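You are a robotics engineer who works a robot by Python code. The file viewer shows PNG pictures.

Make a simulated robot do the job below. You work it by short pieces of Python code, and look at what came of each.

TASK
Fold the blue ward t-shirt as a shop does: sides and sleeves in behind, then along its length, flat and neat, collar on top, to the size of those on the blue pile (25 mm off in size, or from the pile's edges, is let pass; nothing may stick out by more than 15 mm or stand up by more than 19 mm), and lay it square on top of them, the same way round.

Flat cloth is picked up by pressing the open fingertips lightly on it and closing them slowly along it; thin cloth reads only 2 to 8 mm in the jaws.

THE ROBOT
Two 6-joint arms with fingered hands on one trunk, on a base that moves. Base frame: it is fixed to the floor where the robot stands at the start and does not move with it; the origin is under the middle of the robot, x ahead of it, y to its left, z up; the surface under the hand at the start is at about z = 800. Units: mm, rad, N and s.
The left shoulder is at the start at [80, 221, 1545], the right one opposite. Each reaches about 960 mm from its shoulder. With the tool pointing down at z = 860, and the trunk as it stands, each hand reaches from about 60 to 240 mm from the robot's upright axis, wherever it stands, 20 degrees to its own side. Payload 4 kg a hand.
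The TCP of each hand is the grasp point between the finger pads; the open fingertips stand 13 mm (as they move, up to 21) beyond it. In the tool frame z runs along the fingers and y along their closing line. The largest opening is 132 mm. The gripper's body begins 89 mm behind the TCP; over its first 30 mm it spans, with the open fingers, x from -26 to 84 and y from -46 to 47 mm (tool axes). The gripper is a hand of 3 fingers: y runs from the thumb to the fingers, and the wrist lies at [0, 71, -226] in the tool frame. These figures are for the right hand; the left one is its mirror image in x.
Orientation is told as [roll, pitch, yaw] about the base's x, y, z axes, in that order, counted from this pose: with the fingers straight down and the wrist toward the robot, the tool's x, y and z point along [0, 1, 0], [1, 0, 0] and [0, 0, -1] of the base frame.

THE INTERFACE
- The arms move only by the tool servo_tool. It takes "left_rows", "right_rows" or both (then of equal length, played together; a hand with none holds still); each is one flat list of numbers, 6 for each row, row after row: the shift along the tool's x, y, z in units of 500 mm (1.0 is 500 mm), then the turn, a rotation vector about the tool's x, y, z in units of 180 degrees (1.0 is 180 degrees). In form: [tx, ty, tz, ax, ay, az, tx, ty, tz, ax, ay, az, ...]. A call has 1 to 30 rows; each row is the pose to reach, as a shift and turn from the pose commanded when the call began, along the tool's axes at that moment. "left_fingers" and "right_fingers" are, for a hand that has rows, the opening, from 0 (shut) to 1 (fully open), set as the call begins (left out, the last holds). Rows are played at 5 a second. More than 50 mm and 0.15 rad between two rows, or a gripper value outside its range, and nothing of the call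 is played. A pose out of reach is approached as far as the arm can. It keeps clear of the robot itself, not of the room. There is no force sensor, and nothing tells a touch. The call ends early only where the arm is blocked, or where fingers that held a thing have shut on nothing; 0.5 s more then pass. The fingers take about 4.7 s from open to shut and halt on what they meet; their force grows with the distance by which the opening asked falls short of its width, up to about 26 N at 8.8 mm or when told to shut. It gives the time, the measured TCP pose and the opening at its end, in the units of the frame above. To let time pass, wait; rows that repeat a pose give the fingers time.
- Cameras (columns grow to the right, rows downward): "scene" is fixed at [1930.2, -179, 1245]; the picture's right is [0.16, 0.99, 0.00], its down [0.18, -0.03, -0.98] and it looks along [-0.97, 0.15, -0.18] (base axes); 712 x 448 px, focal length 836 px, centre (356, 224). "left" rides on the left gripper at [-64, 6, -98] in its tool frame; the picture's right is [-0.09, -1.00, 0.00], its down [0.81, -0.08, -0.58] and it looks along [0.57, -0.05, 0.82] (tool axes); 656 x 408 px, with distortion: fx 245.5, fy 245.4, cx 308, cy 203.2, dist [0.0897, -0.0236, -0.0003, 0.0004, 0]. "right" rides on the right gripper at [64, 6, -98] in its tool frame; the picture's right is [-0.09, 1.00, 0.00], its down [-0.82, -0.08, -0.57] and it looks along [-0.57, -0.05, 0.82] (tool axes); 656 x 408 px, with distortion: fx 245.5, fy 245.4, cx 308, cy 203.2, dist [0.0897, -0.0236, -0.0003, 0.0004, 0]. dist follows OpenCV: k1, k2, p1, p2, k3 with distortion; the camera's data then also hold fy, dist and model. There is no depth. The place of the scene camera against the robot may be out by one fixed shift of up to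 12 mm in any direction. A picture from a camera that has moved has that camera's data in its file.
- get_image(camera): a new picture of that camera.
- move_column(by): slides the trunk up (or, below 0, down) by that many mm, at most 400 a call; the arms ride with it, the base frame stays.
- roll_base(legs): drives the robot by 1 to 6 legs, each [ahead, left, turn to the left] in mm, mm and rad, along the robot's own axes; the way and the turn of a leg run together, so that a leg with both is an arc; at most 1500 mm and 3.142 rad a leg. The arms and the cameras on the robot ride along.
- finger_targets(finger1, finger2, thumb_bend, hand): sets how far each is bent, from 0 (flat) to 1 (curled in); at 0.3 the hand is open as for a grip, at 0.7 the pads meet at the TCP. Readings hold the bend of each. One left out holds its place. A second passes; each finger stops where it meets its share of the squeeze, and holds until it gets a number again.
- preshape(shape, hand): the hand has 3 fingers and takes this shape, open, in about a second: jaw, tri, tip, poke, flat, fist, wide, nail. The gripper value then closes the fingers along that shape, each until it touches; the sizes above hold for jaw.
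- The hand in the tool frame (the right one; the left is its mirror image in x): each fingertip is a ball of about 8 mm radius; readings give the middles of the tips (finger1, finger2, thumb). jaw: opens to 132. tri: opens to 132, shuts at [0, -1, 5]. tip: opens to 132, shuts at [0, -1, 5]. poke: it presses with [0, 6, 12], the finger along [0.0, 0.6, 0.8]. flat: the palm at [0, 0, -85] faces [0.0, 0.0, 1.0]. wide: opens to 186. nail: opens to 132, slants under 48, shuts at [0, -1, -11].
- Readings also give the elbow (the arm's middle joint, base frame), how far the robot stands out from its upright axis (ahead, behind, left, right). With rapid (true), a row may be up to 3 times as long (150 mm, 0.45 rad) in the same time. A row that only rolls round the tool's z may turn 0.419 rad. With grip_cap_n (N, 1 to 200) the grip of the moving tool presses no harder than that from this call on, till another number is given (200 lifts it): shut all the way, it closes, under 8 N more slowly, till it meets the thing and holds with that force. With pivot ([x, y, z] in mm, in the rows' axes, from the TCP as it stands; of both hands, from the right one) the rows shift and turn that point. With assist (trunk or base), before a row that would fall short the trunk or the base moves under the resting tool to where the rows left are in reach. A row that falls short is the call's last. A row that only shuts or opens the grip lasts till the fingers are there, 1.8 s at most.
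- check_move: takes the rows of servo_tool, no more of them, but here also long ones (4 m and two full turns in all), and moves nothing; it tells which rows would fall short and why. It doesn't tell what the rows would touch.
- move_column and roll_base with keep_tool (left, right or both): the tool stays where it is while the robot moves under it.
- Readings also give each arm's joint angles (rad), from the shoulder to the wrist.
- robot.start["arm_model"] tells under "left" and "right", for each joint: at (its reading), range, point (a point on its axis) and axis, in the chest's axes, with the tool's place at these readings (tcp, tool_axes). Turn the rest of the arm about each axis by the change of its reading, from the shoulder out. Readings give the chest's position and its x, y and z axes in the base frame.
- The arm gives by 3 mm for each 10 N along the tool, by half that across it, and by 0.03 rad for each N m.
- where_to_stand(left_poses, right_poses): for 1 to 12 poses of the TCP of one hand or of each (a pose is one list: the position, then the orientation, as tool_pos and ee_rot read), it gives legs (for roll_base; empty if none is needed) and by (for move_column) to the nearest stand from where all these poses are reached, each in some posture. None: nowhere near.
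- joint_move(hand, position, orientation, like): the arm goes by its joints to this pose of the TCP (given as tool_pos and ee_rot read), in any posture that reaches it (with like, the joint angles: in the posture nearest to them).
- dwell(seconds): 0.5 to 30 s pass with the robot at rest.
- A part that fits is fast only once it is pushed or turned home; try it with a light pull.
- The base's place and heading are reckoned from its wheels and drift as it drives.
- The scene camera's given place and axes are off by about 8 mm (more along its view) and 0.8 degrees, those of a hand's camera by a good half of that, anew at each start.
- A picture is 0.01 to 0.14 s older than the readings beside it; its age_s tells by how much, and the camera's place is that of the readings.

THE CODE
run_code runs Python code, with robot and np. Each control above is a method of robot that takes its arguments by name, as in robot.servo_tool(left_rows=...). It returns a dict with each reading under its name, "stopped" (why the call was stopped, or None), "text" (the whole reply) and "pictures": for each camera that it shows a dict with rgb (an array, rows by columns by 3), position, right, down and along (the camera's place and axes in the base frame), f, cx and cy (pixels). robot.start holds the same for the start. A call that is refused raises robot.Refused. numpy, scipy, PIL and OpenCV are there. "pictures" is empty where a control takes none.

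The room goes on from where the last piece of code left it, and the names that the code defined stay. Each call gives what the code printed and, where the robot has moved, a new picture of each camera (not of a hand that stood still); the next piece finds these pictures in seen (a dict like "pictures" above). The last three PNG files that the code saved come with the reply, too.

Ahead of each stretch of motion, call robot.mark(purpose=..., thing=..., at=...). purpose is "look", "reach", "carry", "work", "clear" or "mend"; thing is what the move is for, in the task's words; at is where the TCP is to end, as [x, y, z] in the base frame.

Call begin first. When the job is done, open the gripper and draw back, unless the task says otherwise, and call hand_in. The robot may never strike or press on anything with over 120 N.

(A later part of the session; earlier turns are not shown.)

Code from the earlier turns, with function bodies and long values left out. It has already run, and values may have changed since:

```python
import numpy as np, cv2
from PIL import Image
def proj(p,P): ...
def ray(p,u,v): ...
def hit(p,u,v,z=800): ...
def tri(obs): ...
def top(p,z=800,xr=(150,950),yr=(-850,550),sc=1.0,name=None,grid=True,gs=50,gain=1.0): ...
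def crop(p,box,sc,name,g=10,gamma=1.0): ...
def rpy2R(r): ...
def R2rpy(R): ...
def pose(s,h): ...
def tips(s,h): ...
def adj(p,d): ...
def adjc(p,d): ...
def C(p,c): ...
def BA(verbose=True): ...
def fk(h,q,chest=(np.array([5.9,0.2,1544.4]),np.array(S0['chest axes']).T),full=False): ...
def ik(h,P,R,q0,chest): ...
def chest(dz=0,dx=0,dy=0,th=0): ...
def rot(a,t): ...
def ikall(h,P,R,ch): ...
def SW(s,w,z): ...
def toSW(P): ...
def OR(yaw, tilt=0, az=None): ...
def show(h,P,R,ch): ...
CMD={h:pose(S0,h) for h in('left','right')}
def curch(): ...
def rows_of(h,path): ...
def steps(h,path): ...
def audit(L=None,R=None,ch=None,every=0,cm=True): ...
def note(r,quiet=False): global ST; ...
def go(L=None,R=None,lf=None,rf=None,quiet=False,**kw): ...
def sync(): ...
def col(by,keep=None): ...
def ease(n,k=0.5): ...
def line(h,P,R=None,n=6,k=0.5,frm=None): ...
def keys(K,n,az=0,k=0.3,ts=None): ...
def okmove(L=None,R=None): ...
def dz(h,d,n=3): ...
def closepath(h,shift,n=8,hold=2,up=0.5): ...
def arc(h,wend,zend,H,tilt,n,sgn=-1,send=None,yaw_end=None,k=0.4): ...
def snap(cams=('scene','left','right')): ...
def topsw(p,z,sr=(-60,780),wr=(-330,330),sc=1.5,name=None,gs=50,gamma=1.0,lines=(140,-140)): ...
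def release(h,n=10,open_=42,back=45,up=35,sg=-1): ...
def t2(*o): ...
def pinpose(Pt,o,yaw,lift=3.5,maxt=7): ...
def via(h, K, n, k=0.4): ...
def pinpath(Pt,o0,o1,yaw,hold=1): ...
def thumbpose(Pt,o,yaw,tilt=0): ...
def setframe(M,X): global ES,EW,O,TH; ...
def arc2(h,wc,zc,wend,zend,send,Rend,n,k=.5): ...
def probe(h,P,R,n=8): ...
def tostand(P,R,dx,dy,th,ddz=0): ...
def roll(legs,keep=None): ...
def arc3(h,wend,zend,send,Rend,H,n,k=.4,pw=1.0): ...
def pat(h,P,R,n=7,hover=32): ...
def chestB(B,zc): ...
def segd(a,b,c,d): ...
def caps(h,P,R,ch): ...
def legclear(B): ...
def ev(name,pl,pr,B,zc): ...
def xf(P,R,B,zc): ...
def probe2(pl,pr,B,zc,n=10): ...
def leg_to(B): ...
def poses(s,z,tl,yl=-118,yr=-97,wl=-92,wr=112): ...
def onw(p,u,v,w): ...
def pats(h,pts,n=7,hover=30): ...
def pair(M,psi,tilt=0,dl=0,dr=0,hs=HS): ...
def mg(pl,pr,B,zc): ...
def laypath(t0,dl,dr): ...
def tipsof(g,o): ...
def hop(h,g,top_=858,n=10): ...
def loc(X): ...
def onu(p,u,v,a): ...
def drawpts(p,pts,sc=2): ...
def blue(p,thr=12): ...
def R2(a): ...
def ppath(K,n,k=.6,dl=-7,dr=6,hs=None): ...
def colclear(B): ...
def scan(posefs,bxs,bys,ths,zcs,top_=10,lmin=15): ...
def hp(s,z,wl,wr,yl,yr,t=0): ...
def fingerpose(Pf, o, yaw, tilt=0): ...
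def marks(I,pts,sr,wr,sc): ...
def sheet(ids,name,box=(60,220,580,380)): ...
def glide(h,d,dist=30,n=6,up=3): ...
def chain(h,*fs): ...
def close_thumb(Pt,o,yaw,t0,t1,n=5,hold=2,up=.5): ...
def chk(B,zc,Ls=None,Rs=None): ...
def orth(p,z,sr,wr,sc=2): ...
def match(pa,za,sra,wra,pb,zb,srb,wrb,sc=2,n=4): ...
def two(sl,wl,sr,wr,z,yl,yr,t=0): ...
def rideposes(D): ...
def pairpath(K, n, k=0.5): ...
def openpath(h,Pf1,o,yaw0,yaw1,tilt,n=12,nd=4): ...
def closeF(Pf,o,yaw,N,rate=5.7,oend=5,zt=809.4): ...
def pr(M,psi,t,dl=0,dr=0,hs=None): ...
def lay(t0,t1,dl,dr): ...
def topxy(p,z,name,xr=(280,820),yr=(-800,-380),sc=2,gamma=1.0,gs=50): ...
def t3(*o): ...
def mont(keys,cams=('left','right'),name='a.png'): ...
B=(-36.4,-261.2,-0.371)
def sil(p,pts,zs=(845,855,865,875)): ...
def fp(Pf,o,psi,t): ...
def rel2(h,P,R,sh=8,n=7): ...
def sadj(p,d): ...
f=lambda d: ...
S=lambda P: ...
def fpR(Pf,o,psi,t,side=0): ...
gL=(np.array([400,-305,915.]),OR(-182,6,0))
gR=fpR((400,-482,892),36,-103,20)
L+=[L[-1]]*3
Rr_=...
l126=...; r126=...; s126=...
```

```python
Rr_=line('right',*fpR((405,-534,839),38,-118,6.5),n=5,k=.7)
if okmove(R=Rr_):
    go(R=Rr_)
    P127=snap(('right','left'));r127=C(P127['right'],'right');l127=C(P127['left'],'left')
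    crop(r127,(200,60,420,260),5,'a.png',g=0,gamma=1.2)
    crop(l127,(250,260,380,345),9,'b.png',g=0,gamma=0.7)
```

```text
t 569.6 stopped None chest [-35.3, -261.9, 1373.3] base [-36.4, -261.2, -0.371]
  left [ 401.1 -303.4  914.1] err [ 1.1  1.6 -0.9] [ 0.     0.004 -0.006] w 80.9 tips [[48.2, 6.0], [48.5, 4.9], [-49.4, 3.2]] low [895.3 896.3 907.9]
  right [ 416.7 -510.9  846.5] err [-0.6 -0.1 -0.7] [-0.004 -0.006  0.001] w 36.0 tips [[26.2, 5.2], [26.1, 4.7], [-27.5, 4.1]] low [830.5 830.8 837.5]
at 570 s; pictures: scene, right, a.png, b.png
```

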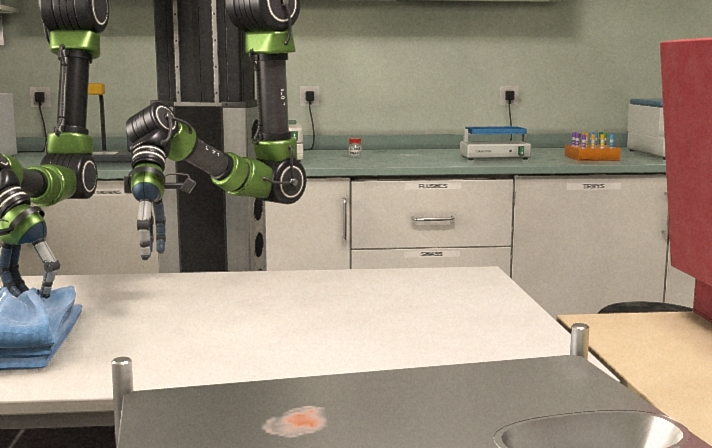

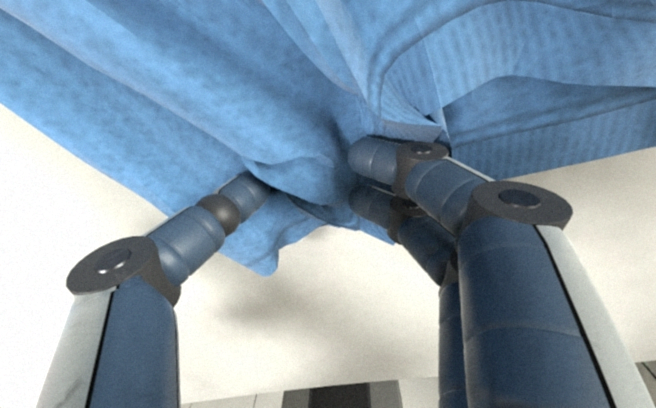

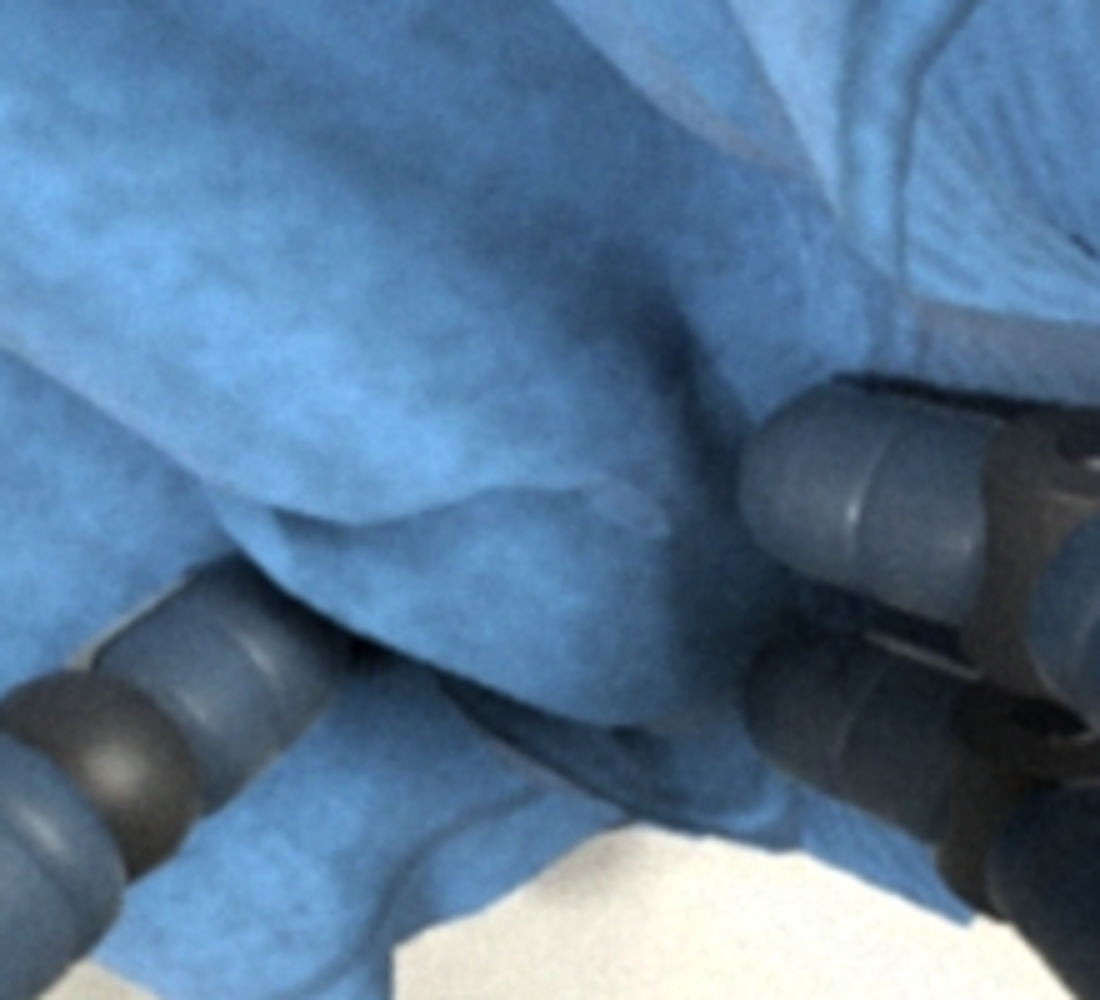

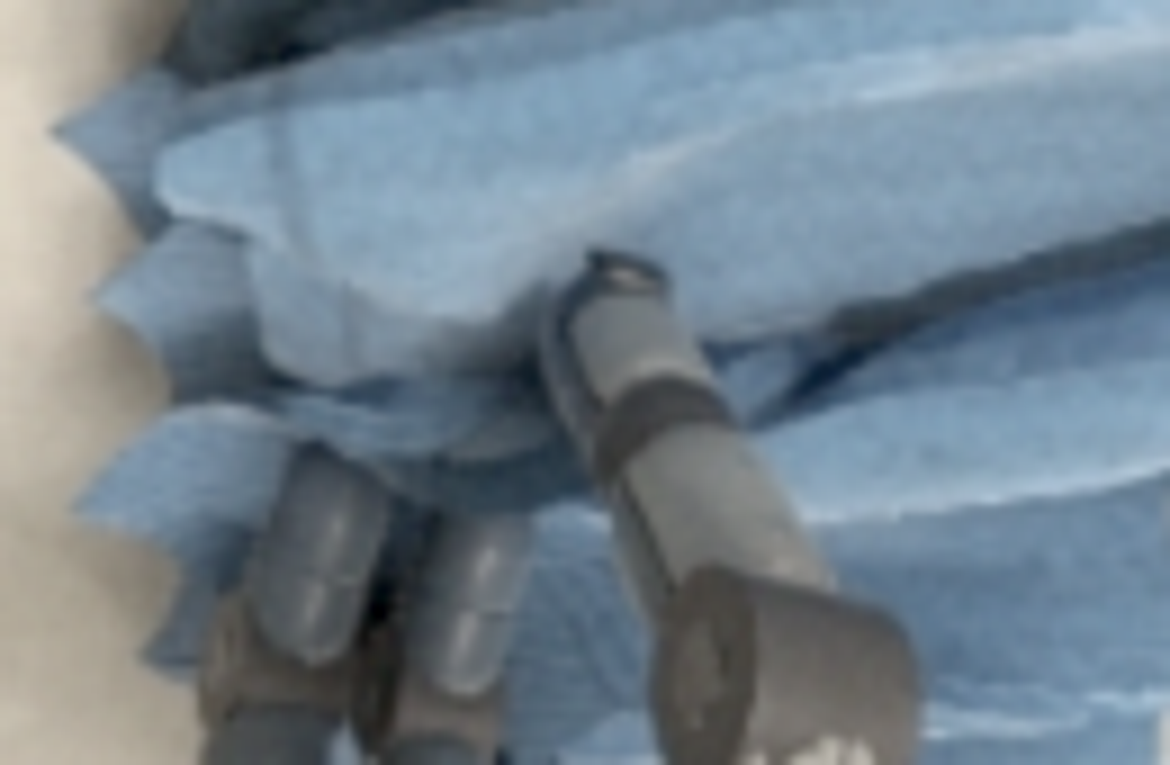

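```python
Rr_=closepath('right',-4,n=7,hold=2,up=3.0)
Rr_+=line('right',Rr_[-1][0]+[0,8,14],n=4,k=.6,frm=Rr_[-1])
if okmove(R=Rr_):
    go(R=Rr_,rf=0)
    P128=snap();r128=C(P128['right'],'right');l128=C(P128['left'],'left')
    crop(r128,(200,60,420,260),5,'a.png',g=0,gamma=1.2)
    crop(l128,(240,240,400,355),7,'b.png',g=0,gamma=0.7)
    crop(P128['scene'],(0,250,120,370),8,'c.png',g=10,gamma=0.8)
```

```text
t 575.2 stopped None chest [-35.1, -262.1, 1373.3] base [-36.4, -261.2, -0.371]
  left [ 401.1 -303.4  914. ] err [ 1.1  1.6 -1. ] [ 0.     0.004 -0.006] w 80.9 tips [[48.2, 6.0], [48.5, 4.9], [-49.4, 3.2]] low [895.2 896.2 907.8]
  right [ 418.7 -500.2  863.2] err [-0.5 -0.9 -1. ] [-0.003 -0.004  0.003] w 0.0 tips [[7.0, 7.3], [8.3, 7.2], [-8.6, 6.2]] low [847.2 847.  850. ]
at 576 s; pictures: scene, right, a.png, b.png, c.png
```

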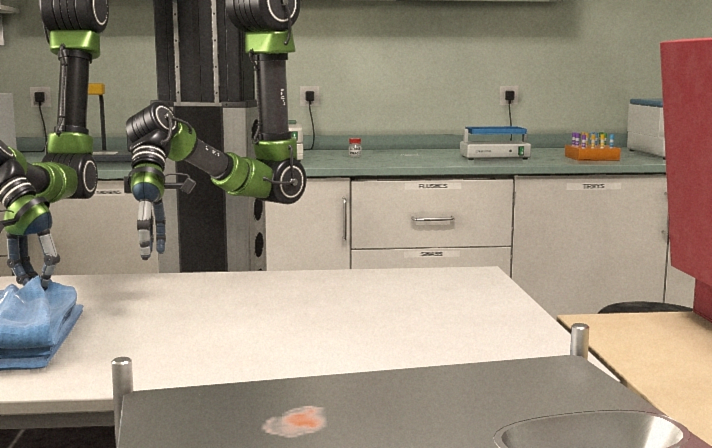

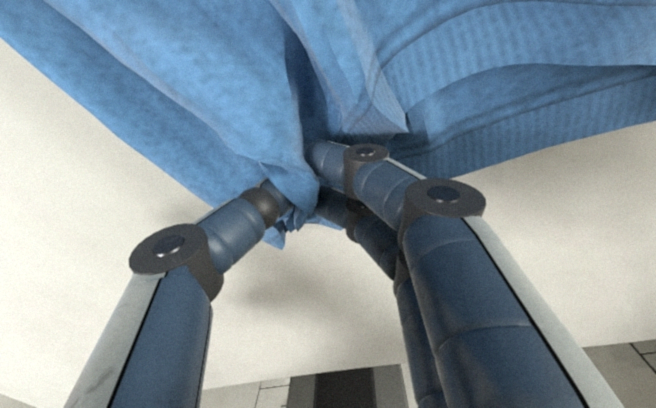

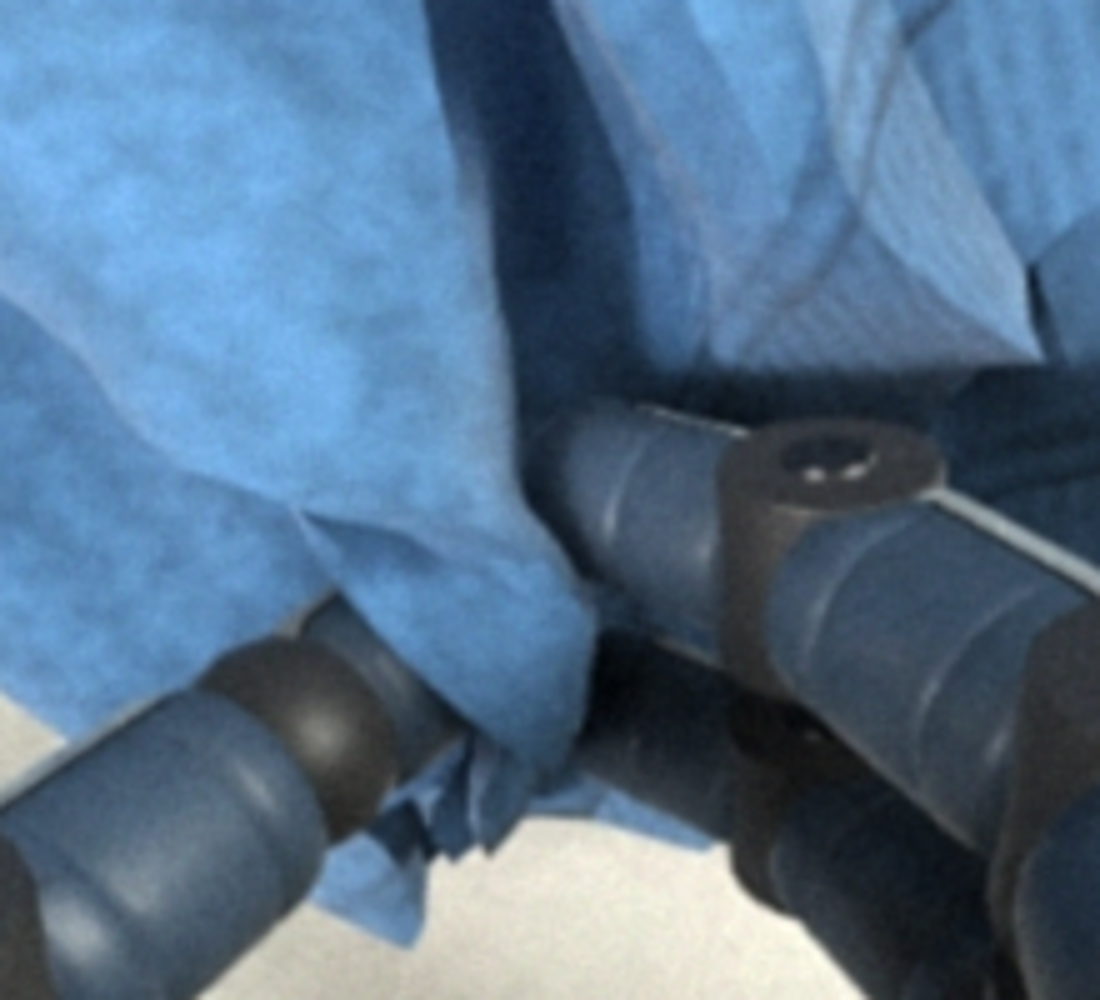

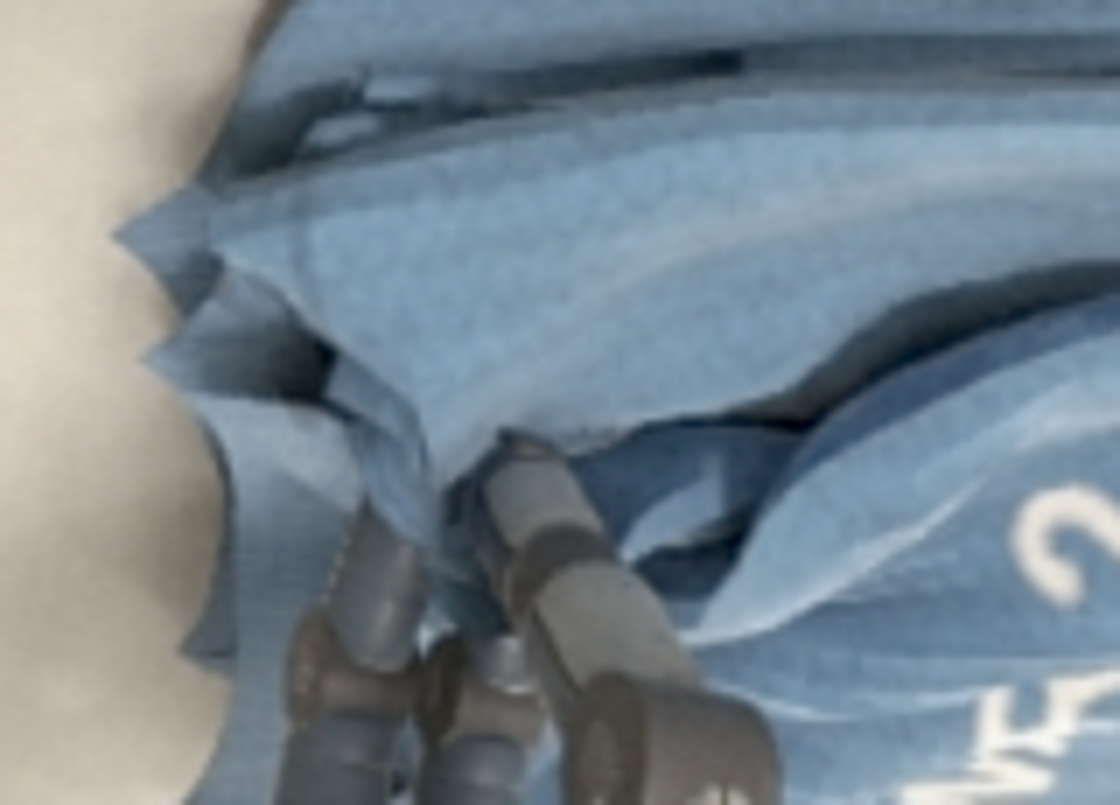

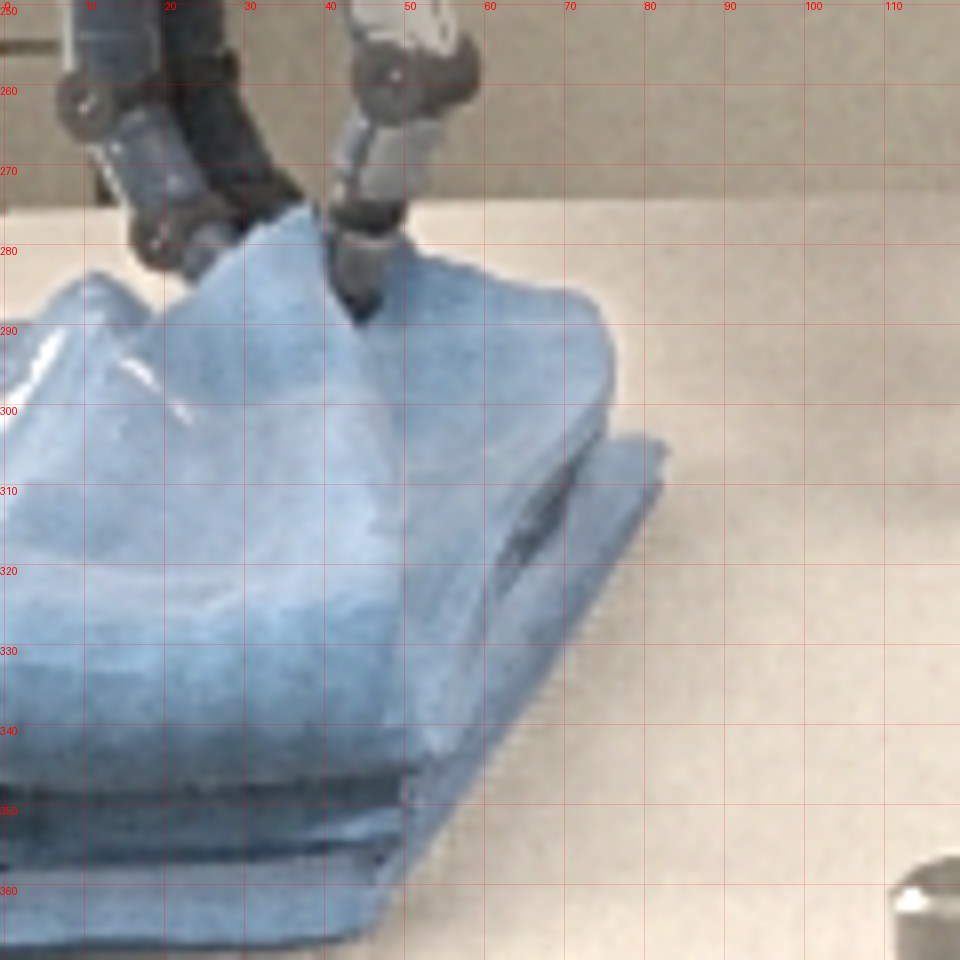

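```python
p,R=CMD['right']
Rr_=line('right',p+[3,-1,-4],n=4,k=.5)
if okmove(R=Rr_):
    go(R=Rr_,rf=18)
    P129=snap();r129=C(P129['right'],'right');l129=C(P129['left'],'left')
    crop(r129,(200,60,420,260),5,'a.png',g=0,gamma=1.2)
    crop(l129,(240,240,400,355),7,'b.png',g=0,gamma=0.7)
    crop(P129['scene'],(0,250,120,370),8,'c.png',g=10,gamma=0.8)
```

```text
t 577.5 stopped None chest [-35.1, -262.1, 1373.3] base [-36.4, -261.2, -0.371]
  left [ 401.1 -303.5  914. ] err [ 1.1  1.5 -1. ] [ 0.     0.004 -0.006] w 80.9 tips [[48.2, 6.0], [48.5, 4.9], [-49.4, 3.2]] low [895.2 896.2 907.8]
  right [ 421.6 -501.   858.8] err [-0.6 -0.7 -1.4] [-0.001 -0.005  0.003] w 18.2 tips [[17.2, 4.4], [16.9, 4.8], [-17.2, 3.3]] low [844.5 844.  849.5]
at 578 s; pictures: scene, right, a.png, b.png, c.png
```

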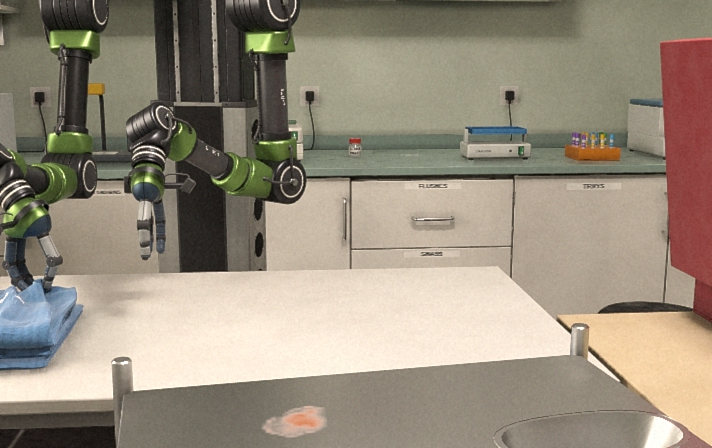

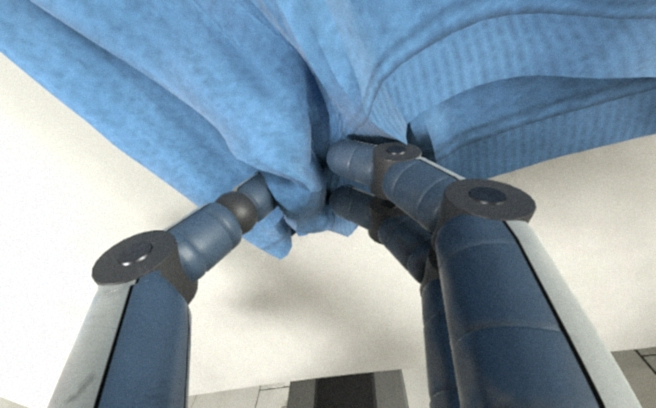

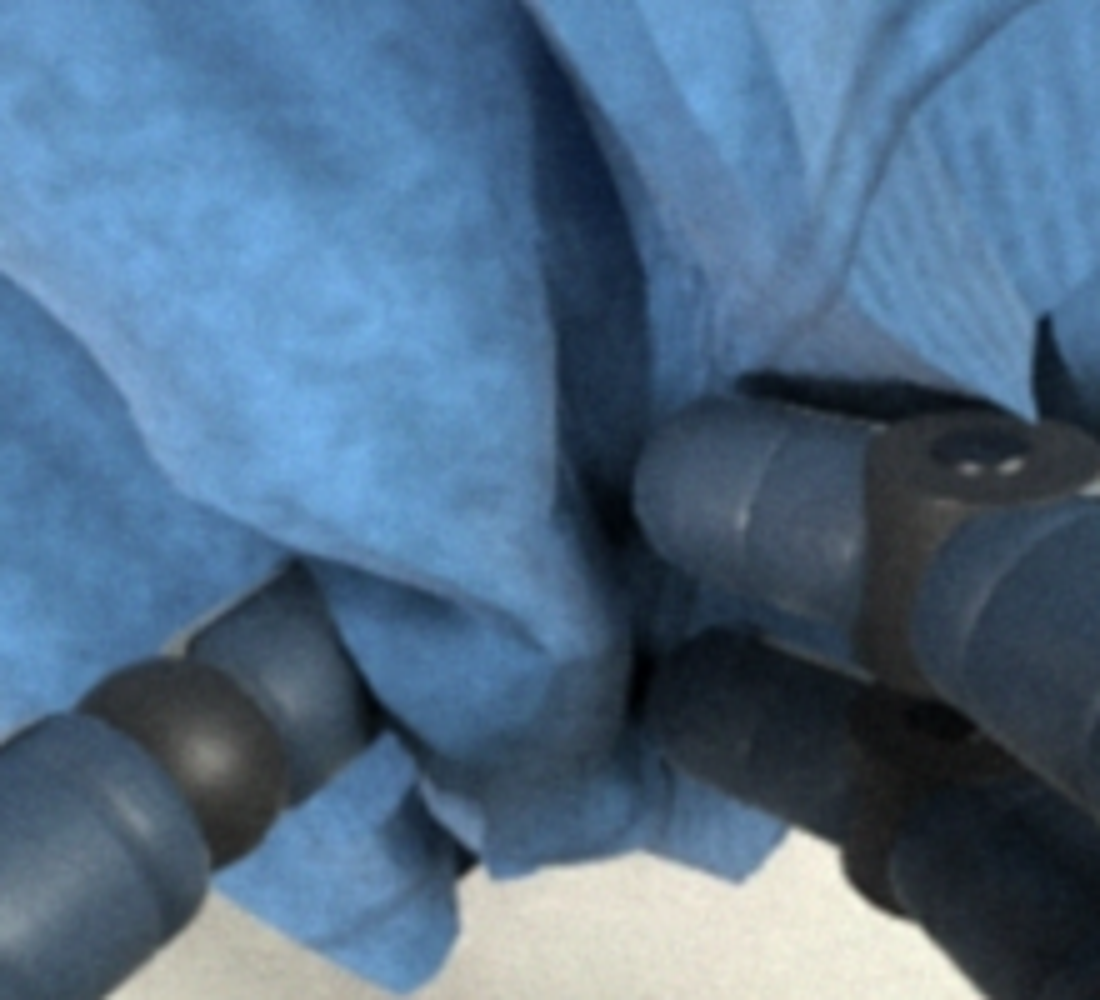

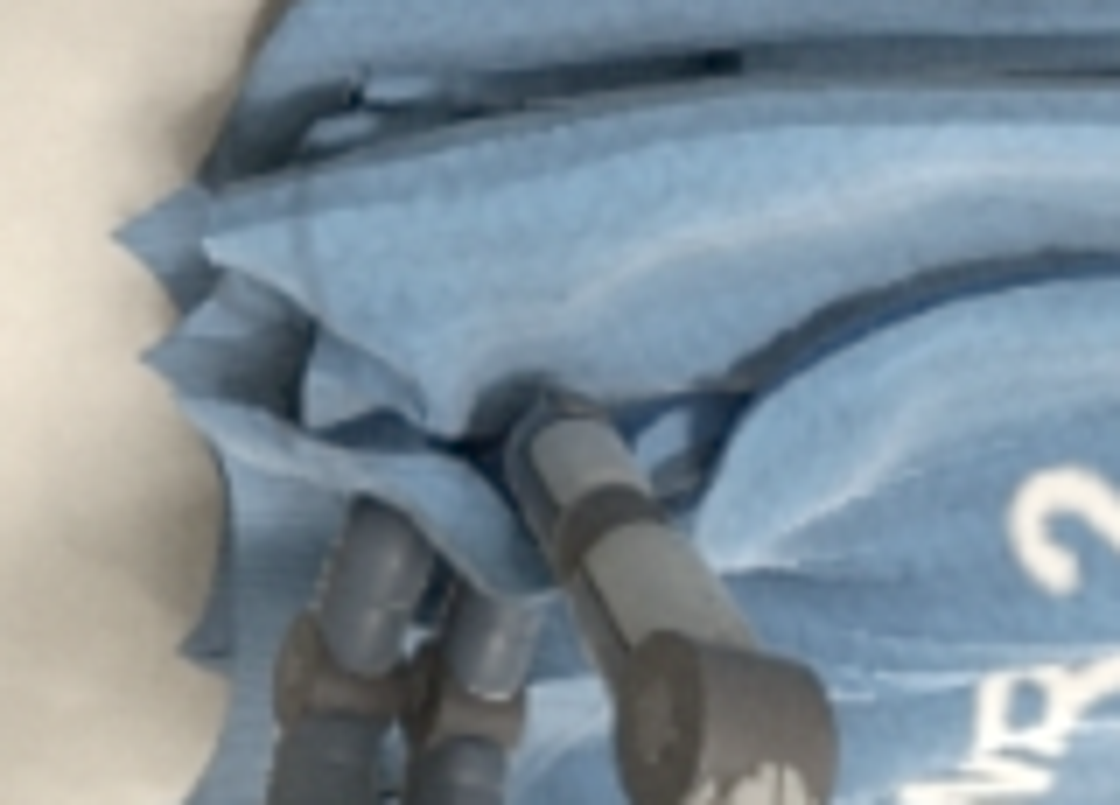

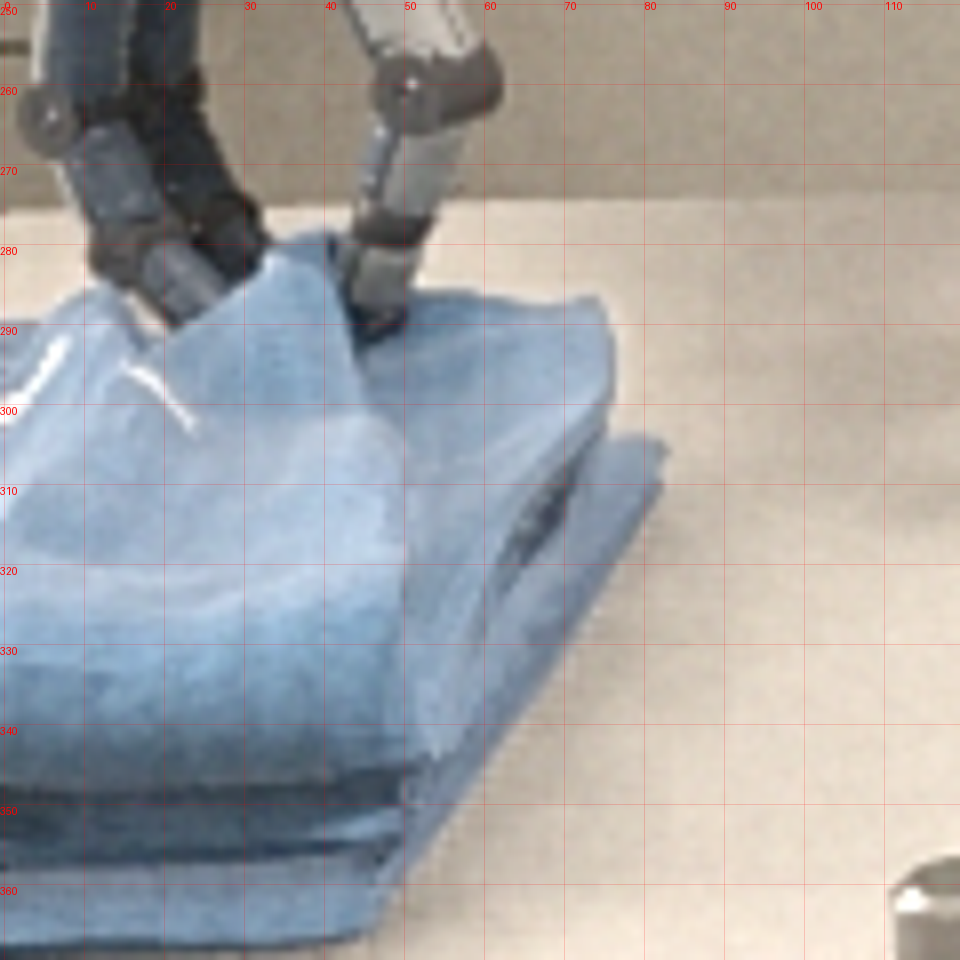

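```python
Rr_=closepath('right',-7,n=4,hold=2,up=3.0)
Rr_+=line('right',Rr_[-1][0]+[-3,14,12],n=4,k=.6,frm=Rr_[-1])
if okmove(R=Rr_):
    go(R=Rr_,rf=0)
    P130=snap();r130=C(P130['right'],'right');l130=C(P130['left'],'left')
    crop(r130,(200,60,420,260),5,'a.png',g=0,gamma=1.2)
    crop(l130,(240,240,400,355),7,'b.png',g=0,gamma=0.7)
    crop(P130['scene'],(0,250,120,370),8,'c.png',g=10,gamma=0.8)
```

```text
t 579.9 stopped None chest [-35.1, -262.0, 1373.3] base [-36.4, -261.2, -0.371]
  left [ 401.1 -303.4  914. ] err [ 1.1  1.6 -1. ] [ 0.     0.004 -0.006] w 80.9 tips [[48.2, 6.0], [48.5, 4.9], [-49.4, 3.2]] low [895.2 896.2 907.8]
  right [ 421.8 -480.6  873.6] err [-0.6 -0.4 -1.6] [-0.003 -0.004  0.003] w 0.0 tips [[4.8, 6.6], [6.2, 5.5], [-8.3, 4.5]] low [858.6 859.4 862.1]
at 580 s; pictures: scene, right, a.png, b.png, c.png
```

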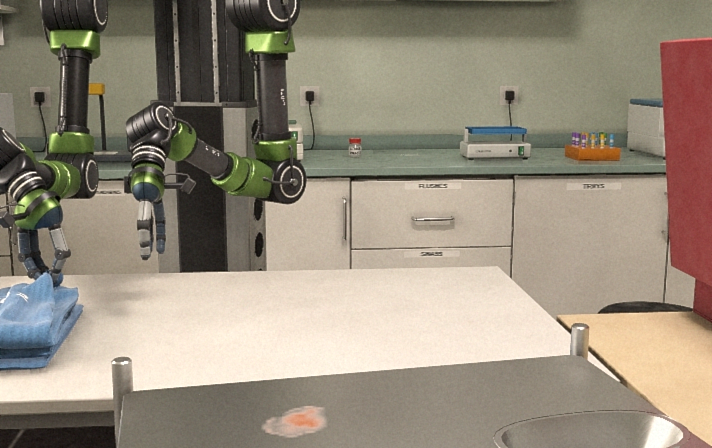

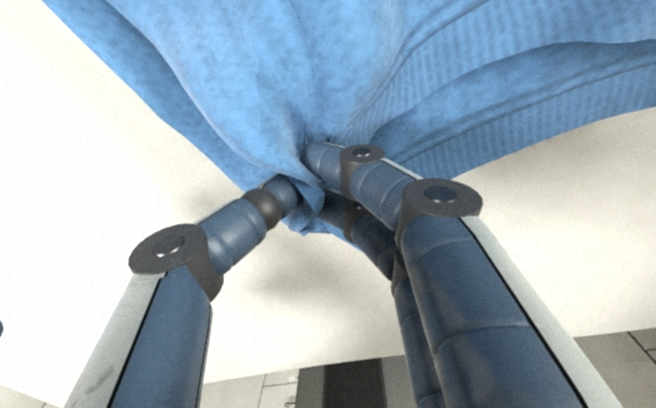

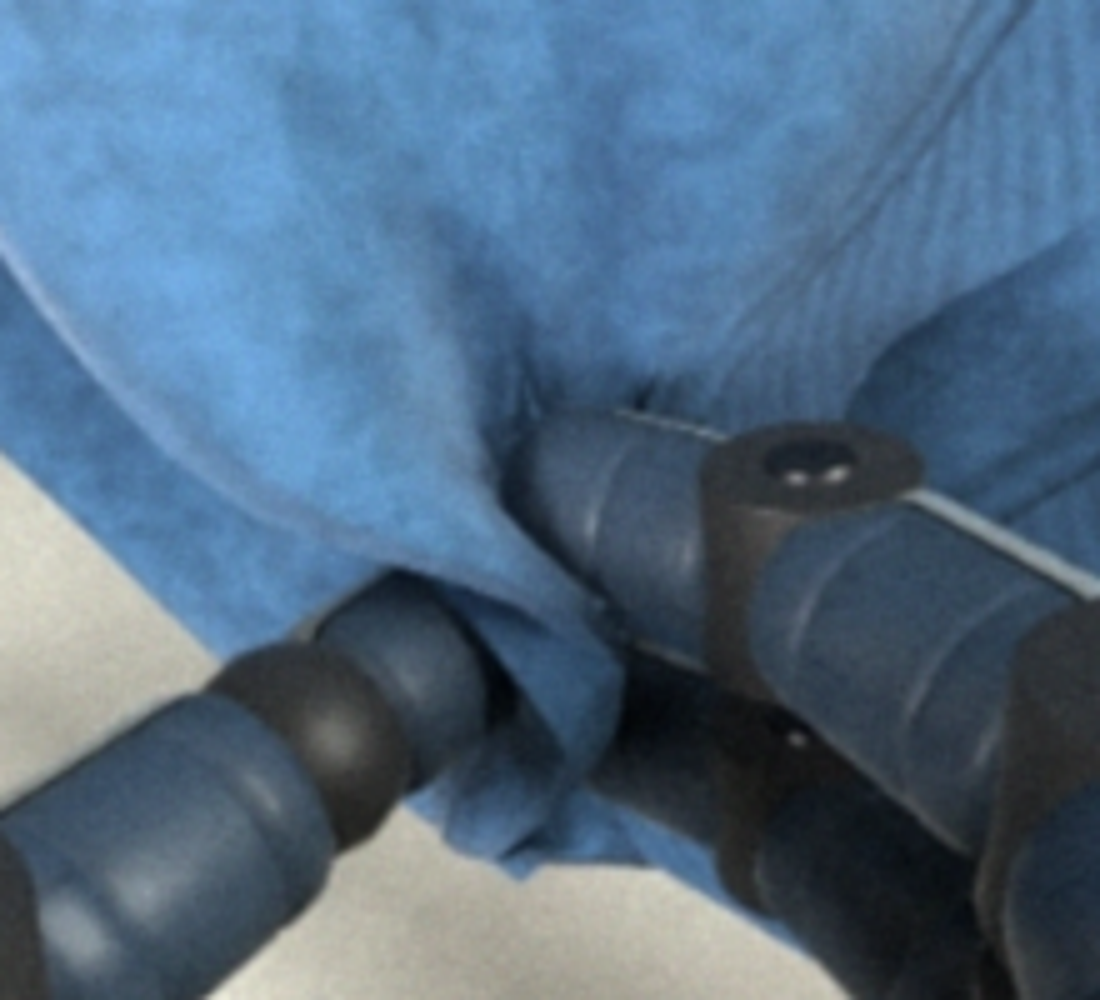

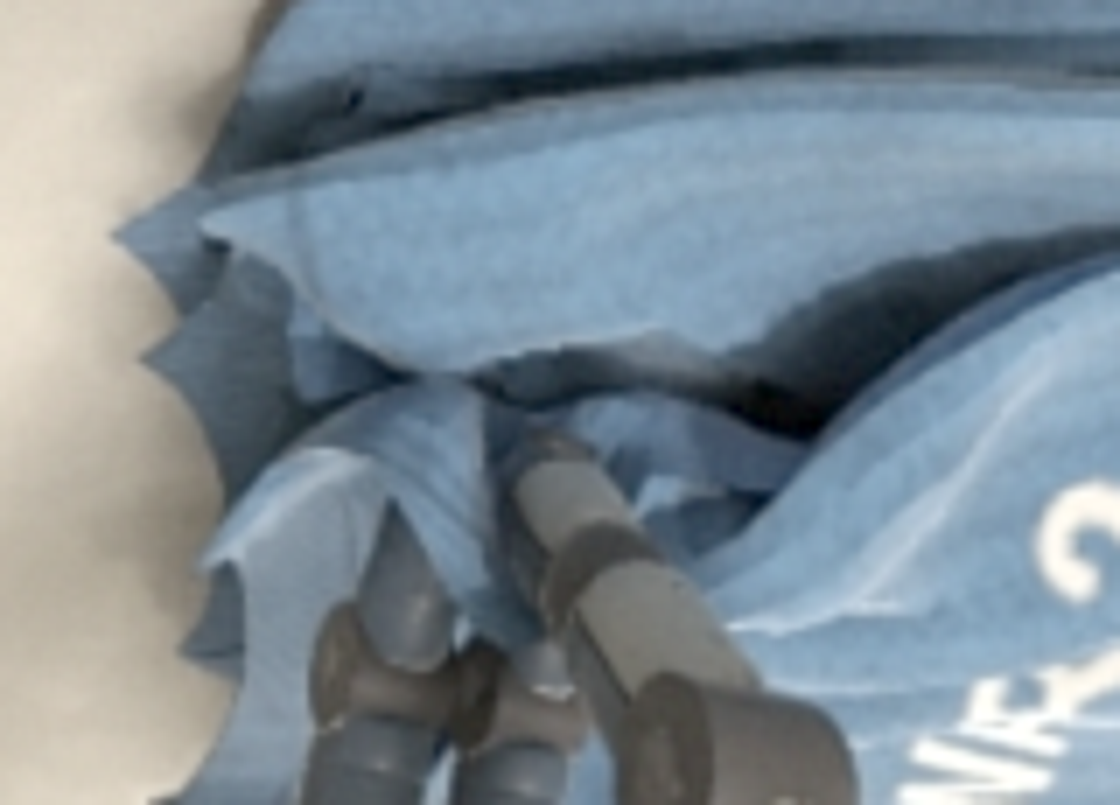

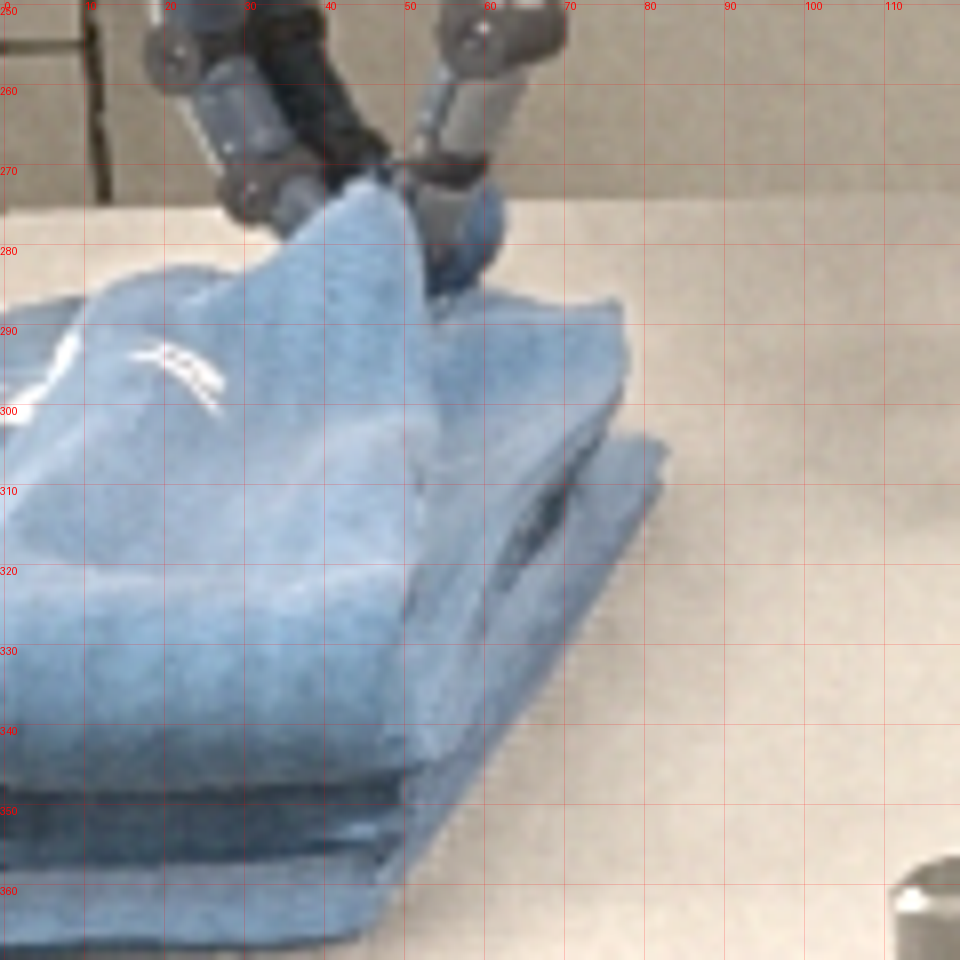

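```python
R=OR(-114,0)
Rr_=via('right',[(np.array([415,-458,872.]),R),(np.array([412,-452,856.]),R)],8,k=.6)
print([np.round(mg(CMD['left'],p_,B,1373),2).tolist() for p_ in (Rr_[3],Rr_[-1])])
if okmove(R=Rr_):
    go(R=Rr_)
    P131=snap();r131=C(P131['right'],'right');l131=C(P131['left'],'left');s131=S(P131)
    crop(l131,(230,220,470,400),5,'b.png',g=10,gamma=0.7)
    crop(P131['scene'],(0,250,120,370),8,'c.png',g=10,gamma=0.8)
```

```text
[[0.3, 0.37, 76.64], [0.3, 0.4, 68.75]]
t 582.5 stopped None chest [-35.0, -262.0, 1373.3] base [-36.4, -261.2, -0.371]
  left [ 401.1 -303.4  914. ] err [ 1.1  1.6 -1. ] [ 0.     0.004 -0.006] w 80.9 tips [[48.2, 6.0], [48.5, 4.9], [-49.4, 3.2]] low [895.2 896.2 907.8]
  right [ 411.7 -452.7  855. ] err [-0.3 -0.7 -1. ] [ 0.002 -0.004  0.004] w 0.0 tips [[4.8, 6.6], [6.2, 5.5], [-6.8, 4.1]] low [840.4 841.4 842.9]
at 582 s; pictures: scene, right, b.png, c.png
```

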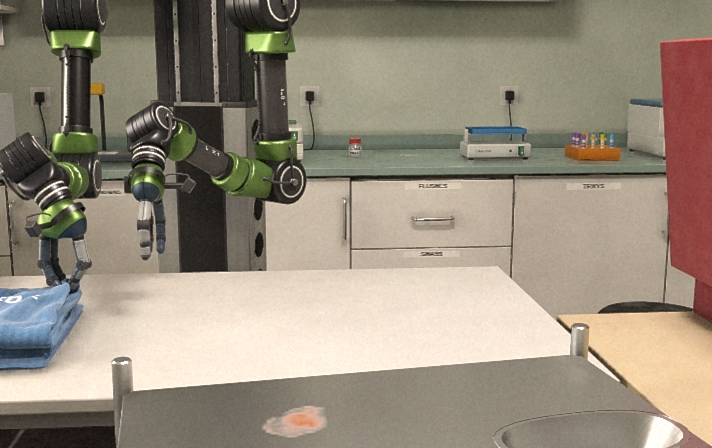

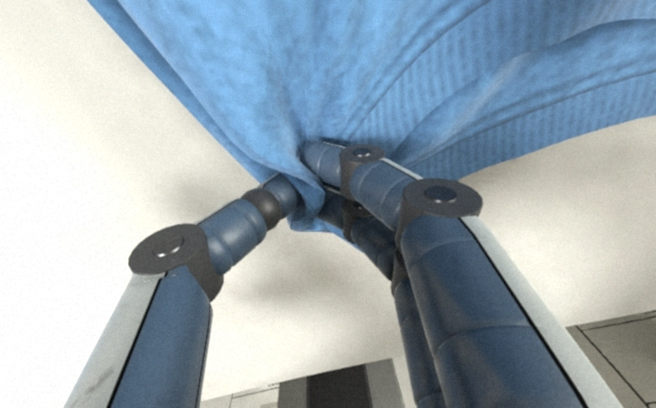

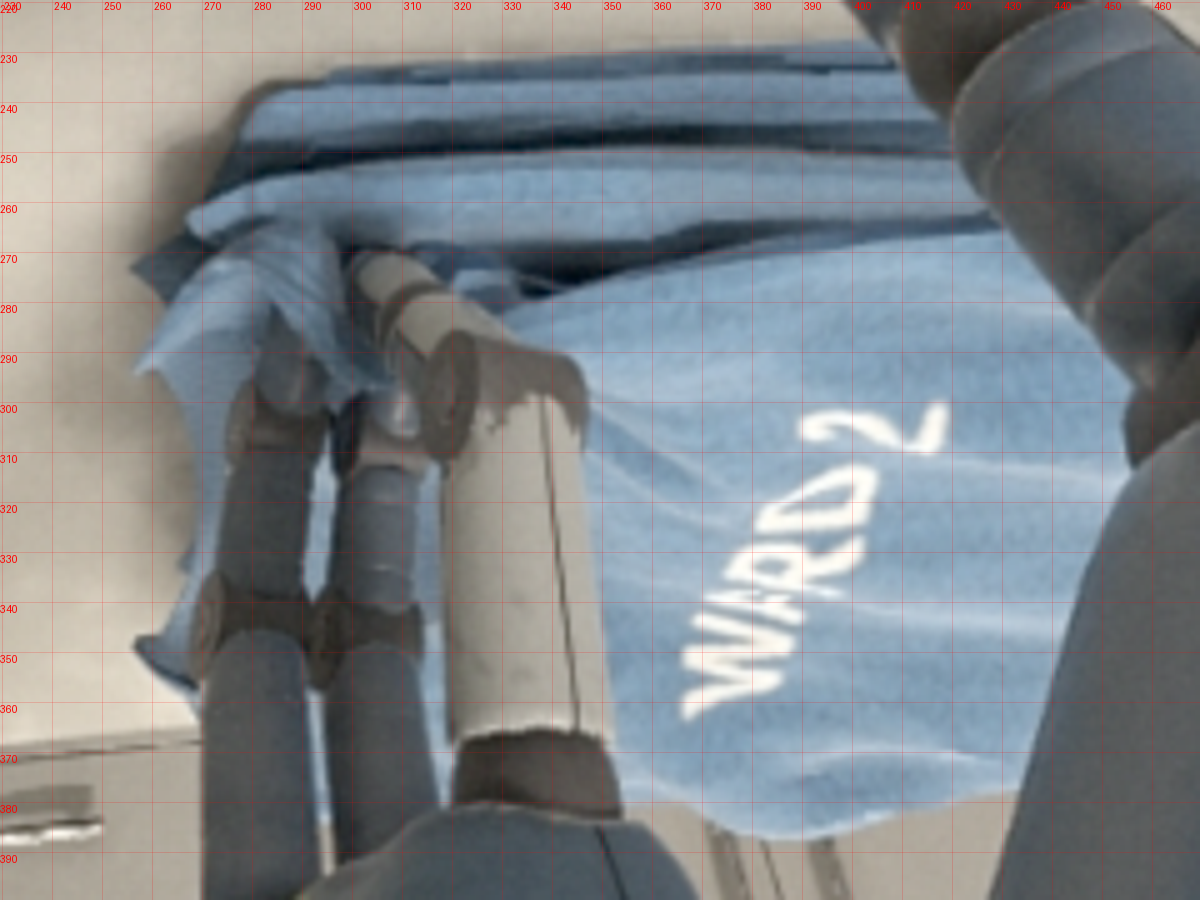

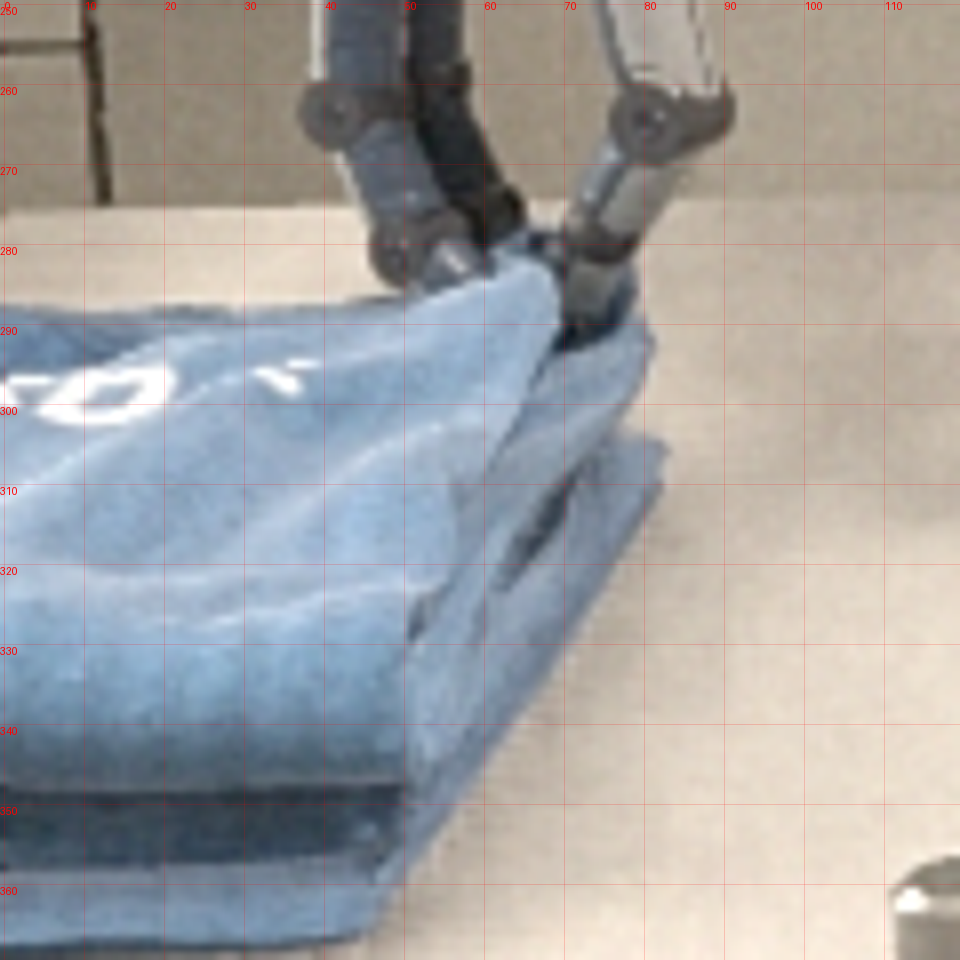

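```python
p,R=CMD['right']
Rr_=line('right',p+[0,-1,-7],n=2,k=.5)
if okmove(R=Rr_):
    go(R=Rr_,quiet=True)
    p,R=CMD['right']
    Rr_=[(p+[-0.5,-1,0],R),(p+[-1,-2,0],R),(p+[-1.5,-3,0],R),(p+[-2,-4,0.5],R),(p+[-2,-4,3],R)]
    gH=(np.array([415,-478,915.]),OR(-112,10,60))
    CMD['right']=Rr_[-1];Rr_+=via('right',[(p+[-2,-5,30],R),gH],6,k=.6);CMD['right']=(p,R)
    robot.mark(purpose='clear',thing='left shoulder of the folded t-shirt',at=[415,-478,915])
    if okmove(R=Rr_): go(R=Rr_,rf=28)
    P132=snap();r132=C(P132['right'],'right');l132=C(P132['left'],'left');s132=S(P132)
    crop(l132,(230,220,470,400),5,'b.png',g=10,gamma=0.7)
    crop(P132['scene'],(0,250,120,370),8,'c.png',g=10,gamma=0.8)
    Image.fromarray(P132['right']['rgb']).resize((1312,816),Image.BICUBIC).save('a.png')
```

```text
t 586.3 stopped None chest [-35.1, -262.1, 1373.3] base [-36.4, -261.2, -0.371]
  left [ 401.  -303.4  914.1] err [ 1.   1.6 -0.9] [ 0.     0.004 -0.005] w 80.9 tips [[48.2, 6.0], [48.5, 4.9], [-49.4, 3.2]] low [895.3 896.3 907.9]
  right [ 414.1 -478.5  914. ] err [-0.9 -0.5 -1. ] [-0.002 -0.006  0.002] w 26.9 tips [[21.5, 5.1], [21.9, 5.6], [-22.6, 4.1]] low [897.7 896.3 905.9]
at 586 s; pictures: scene, right, b.png, c.png, a.png
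```

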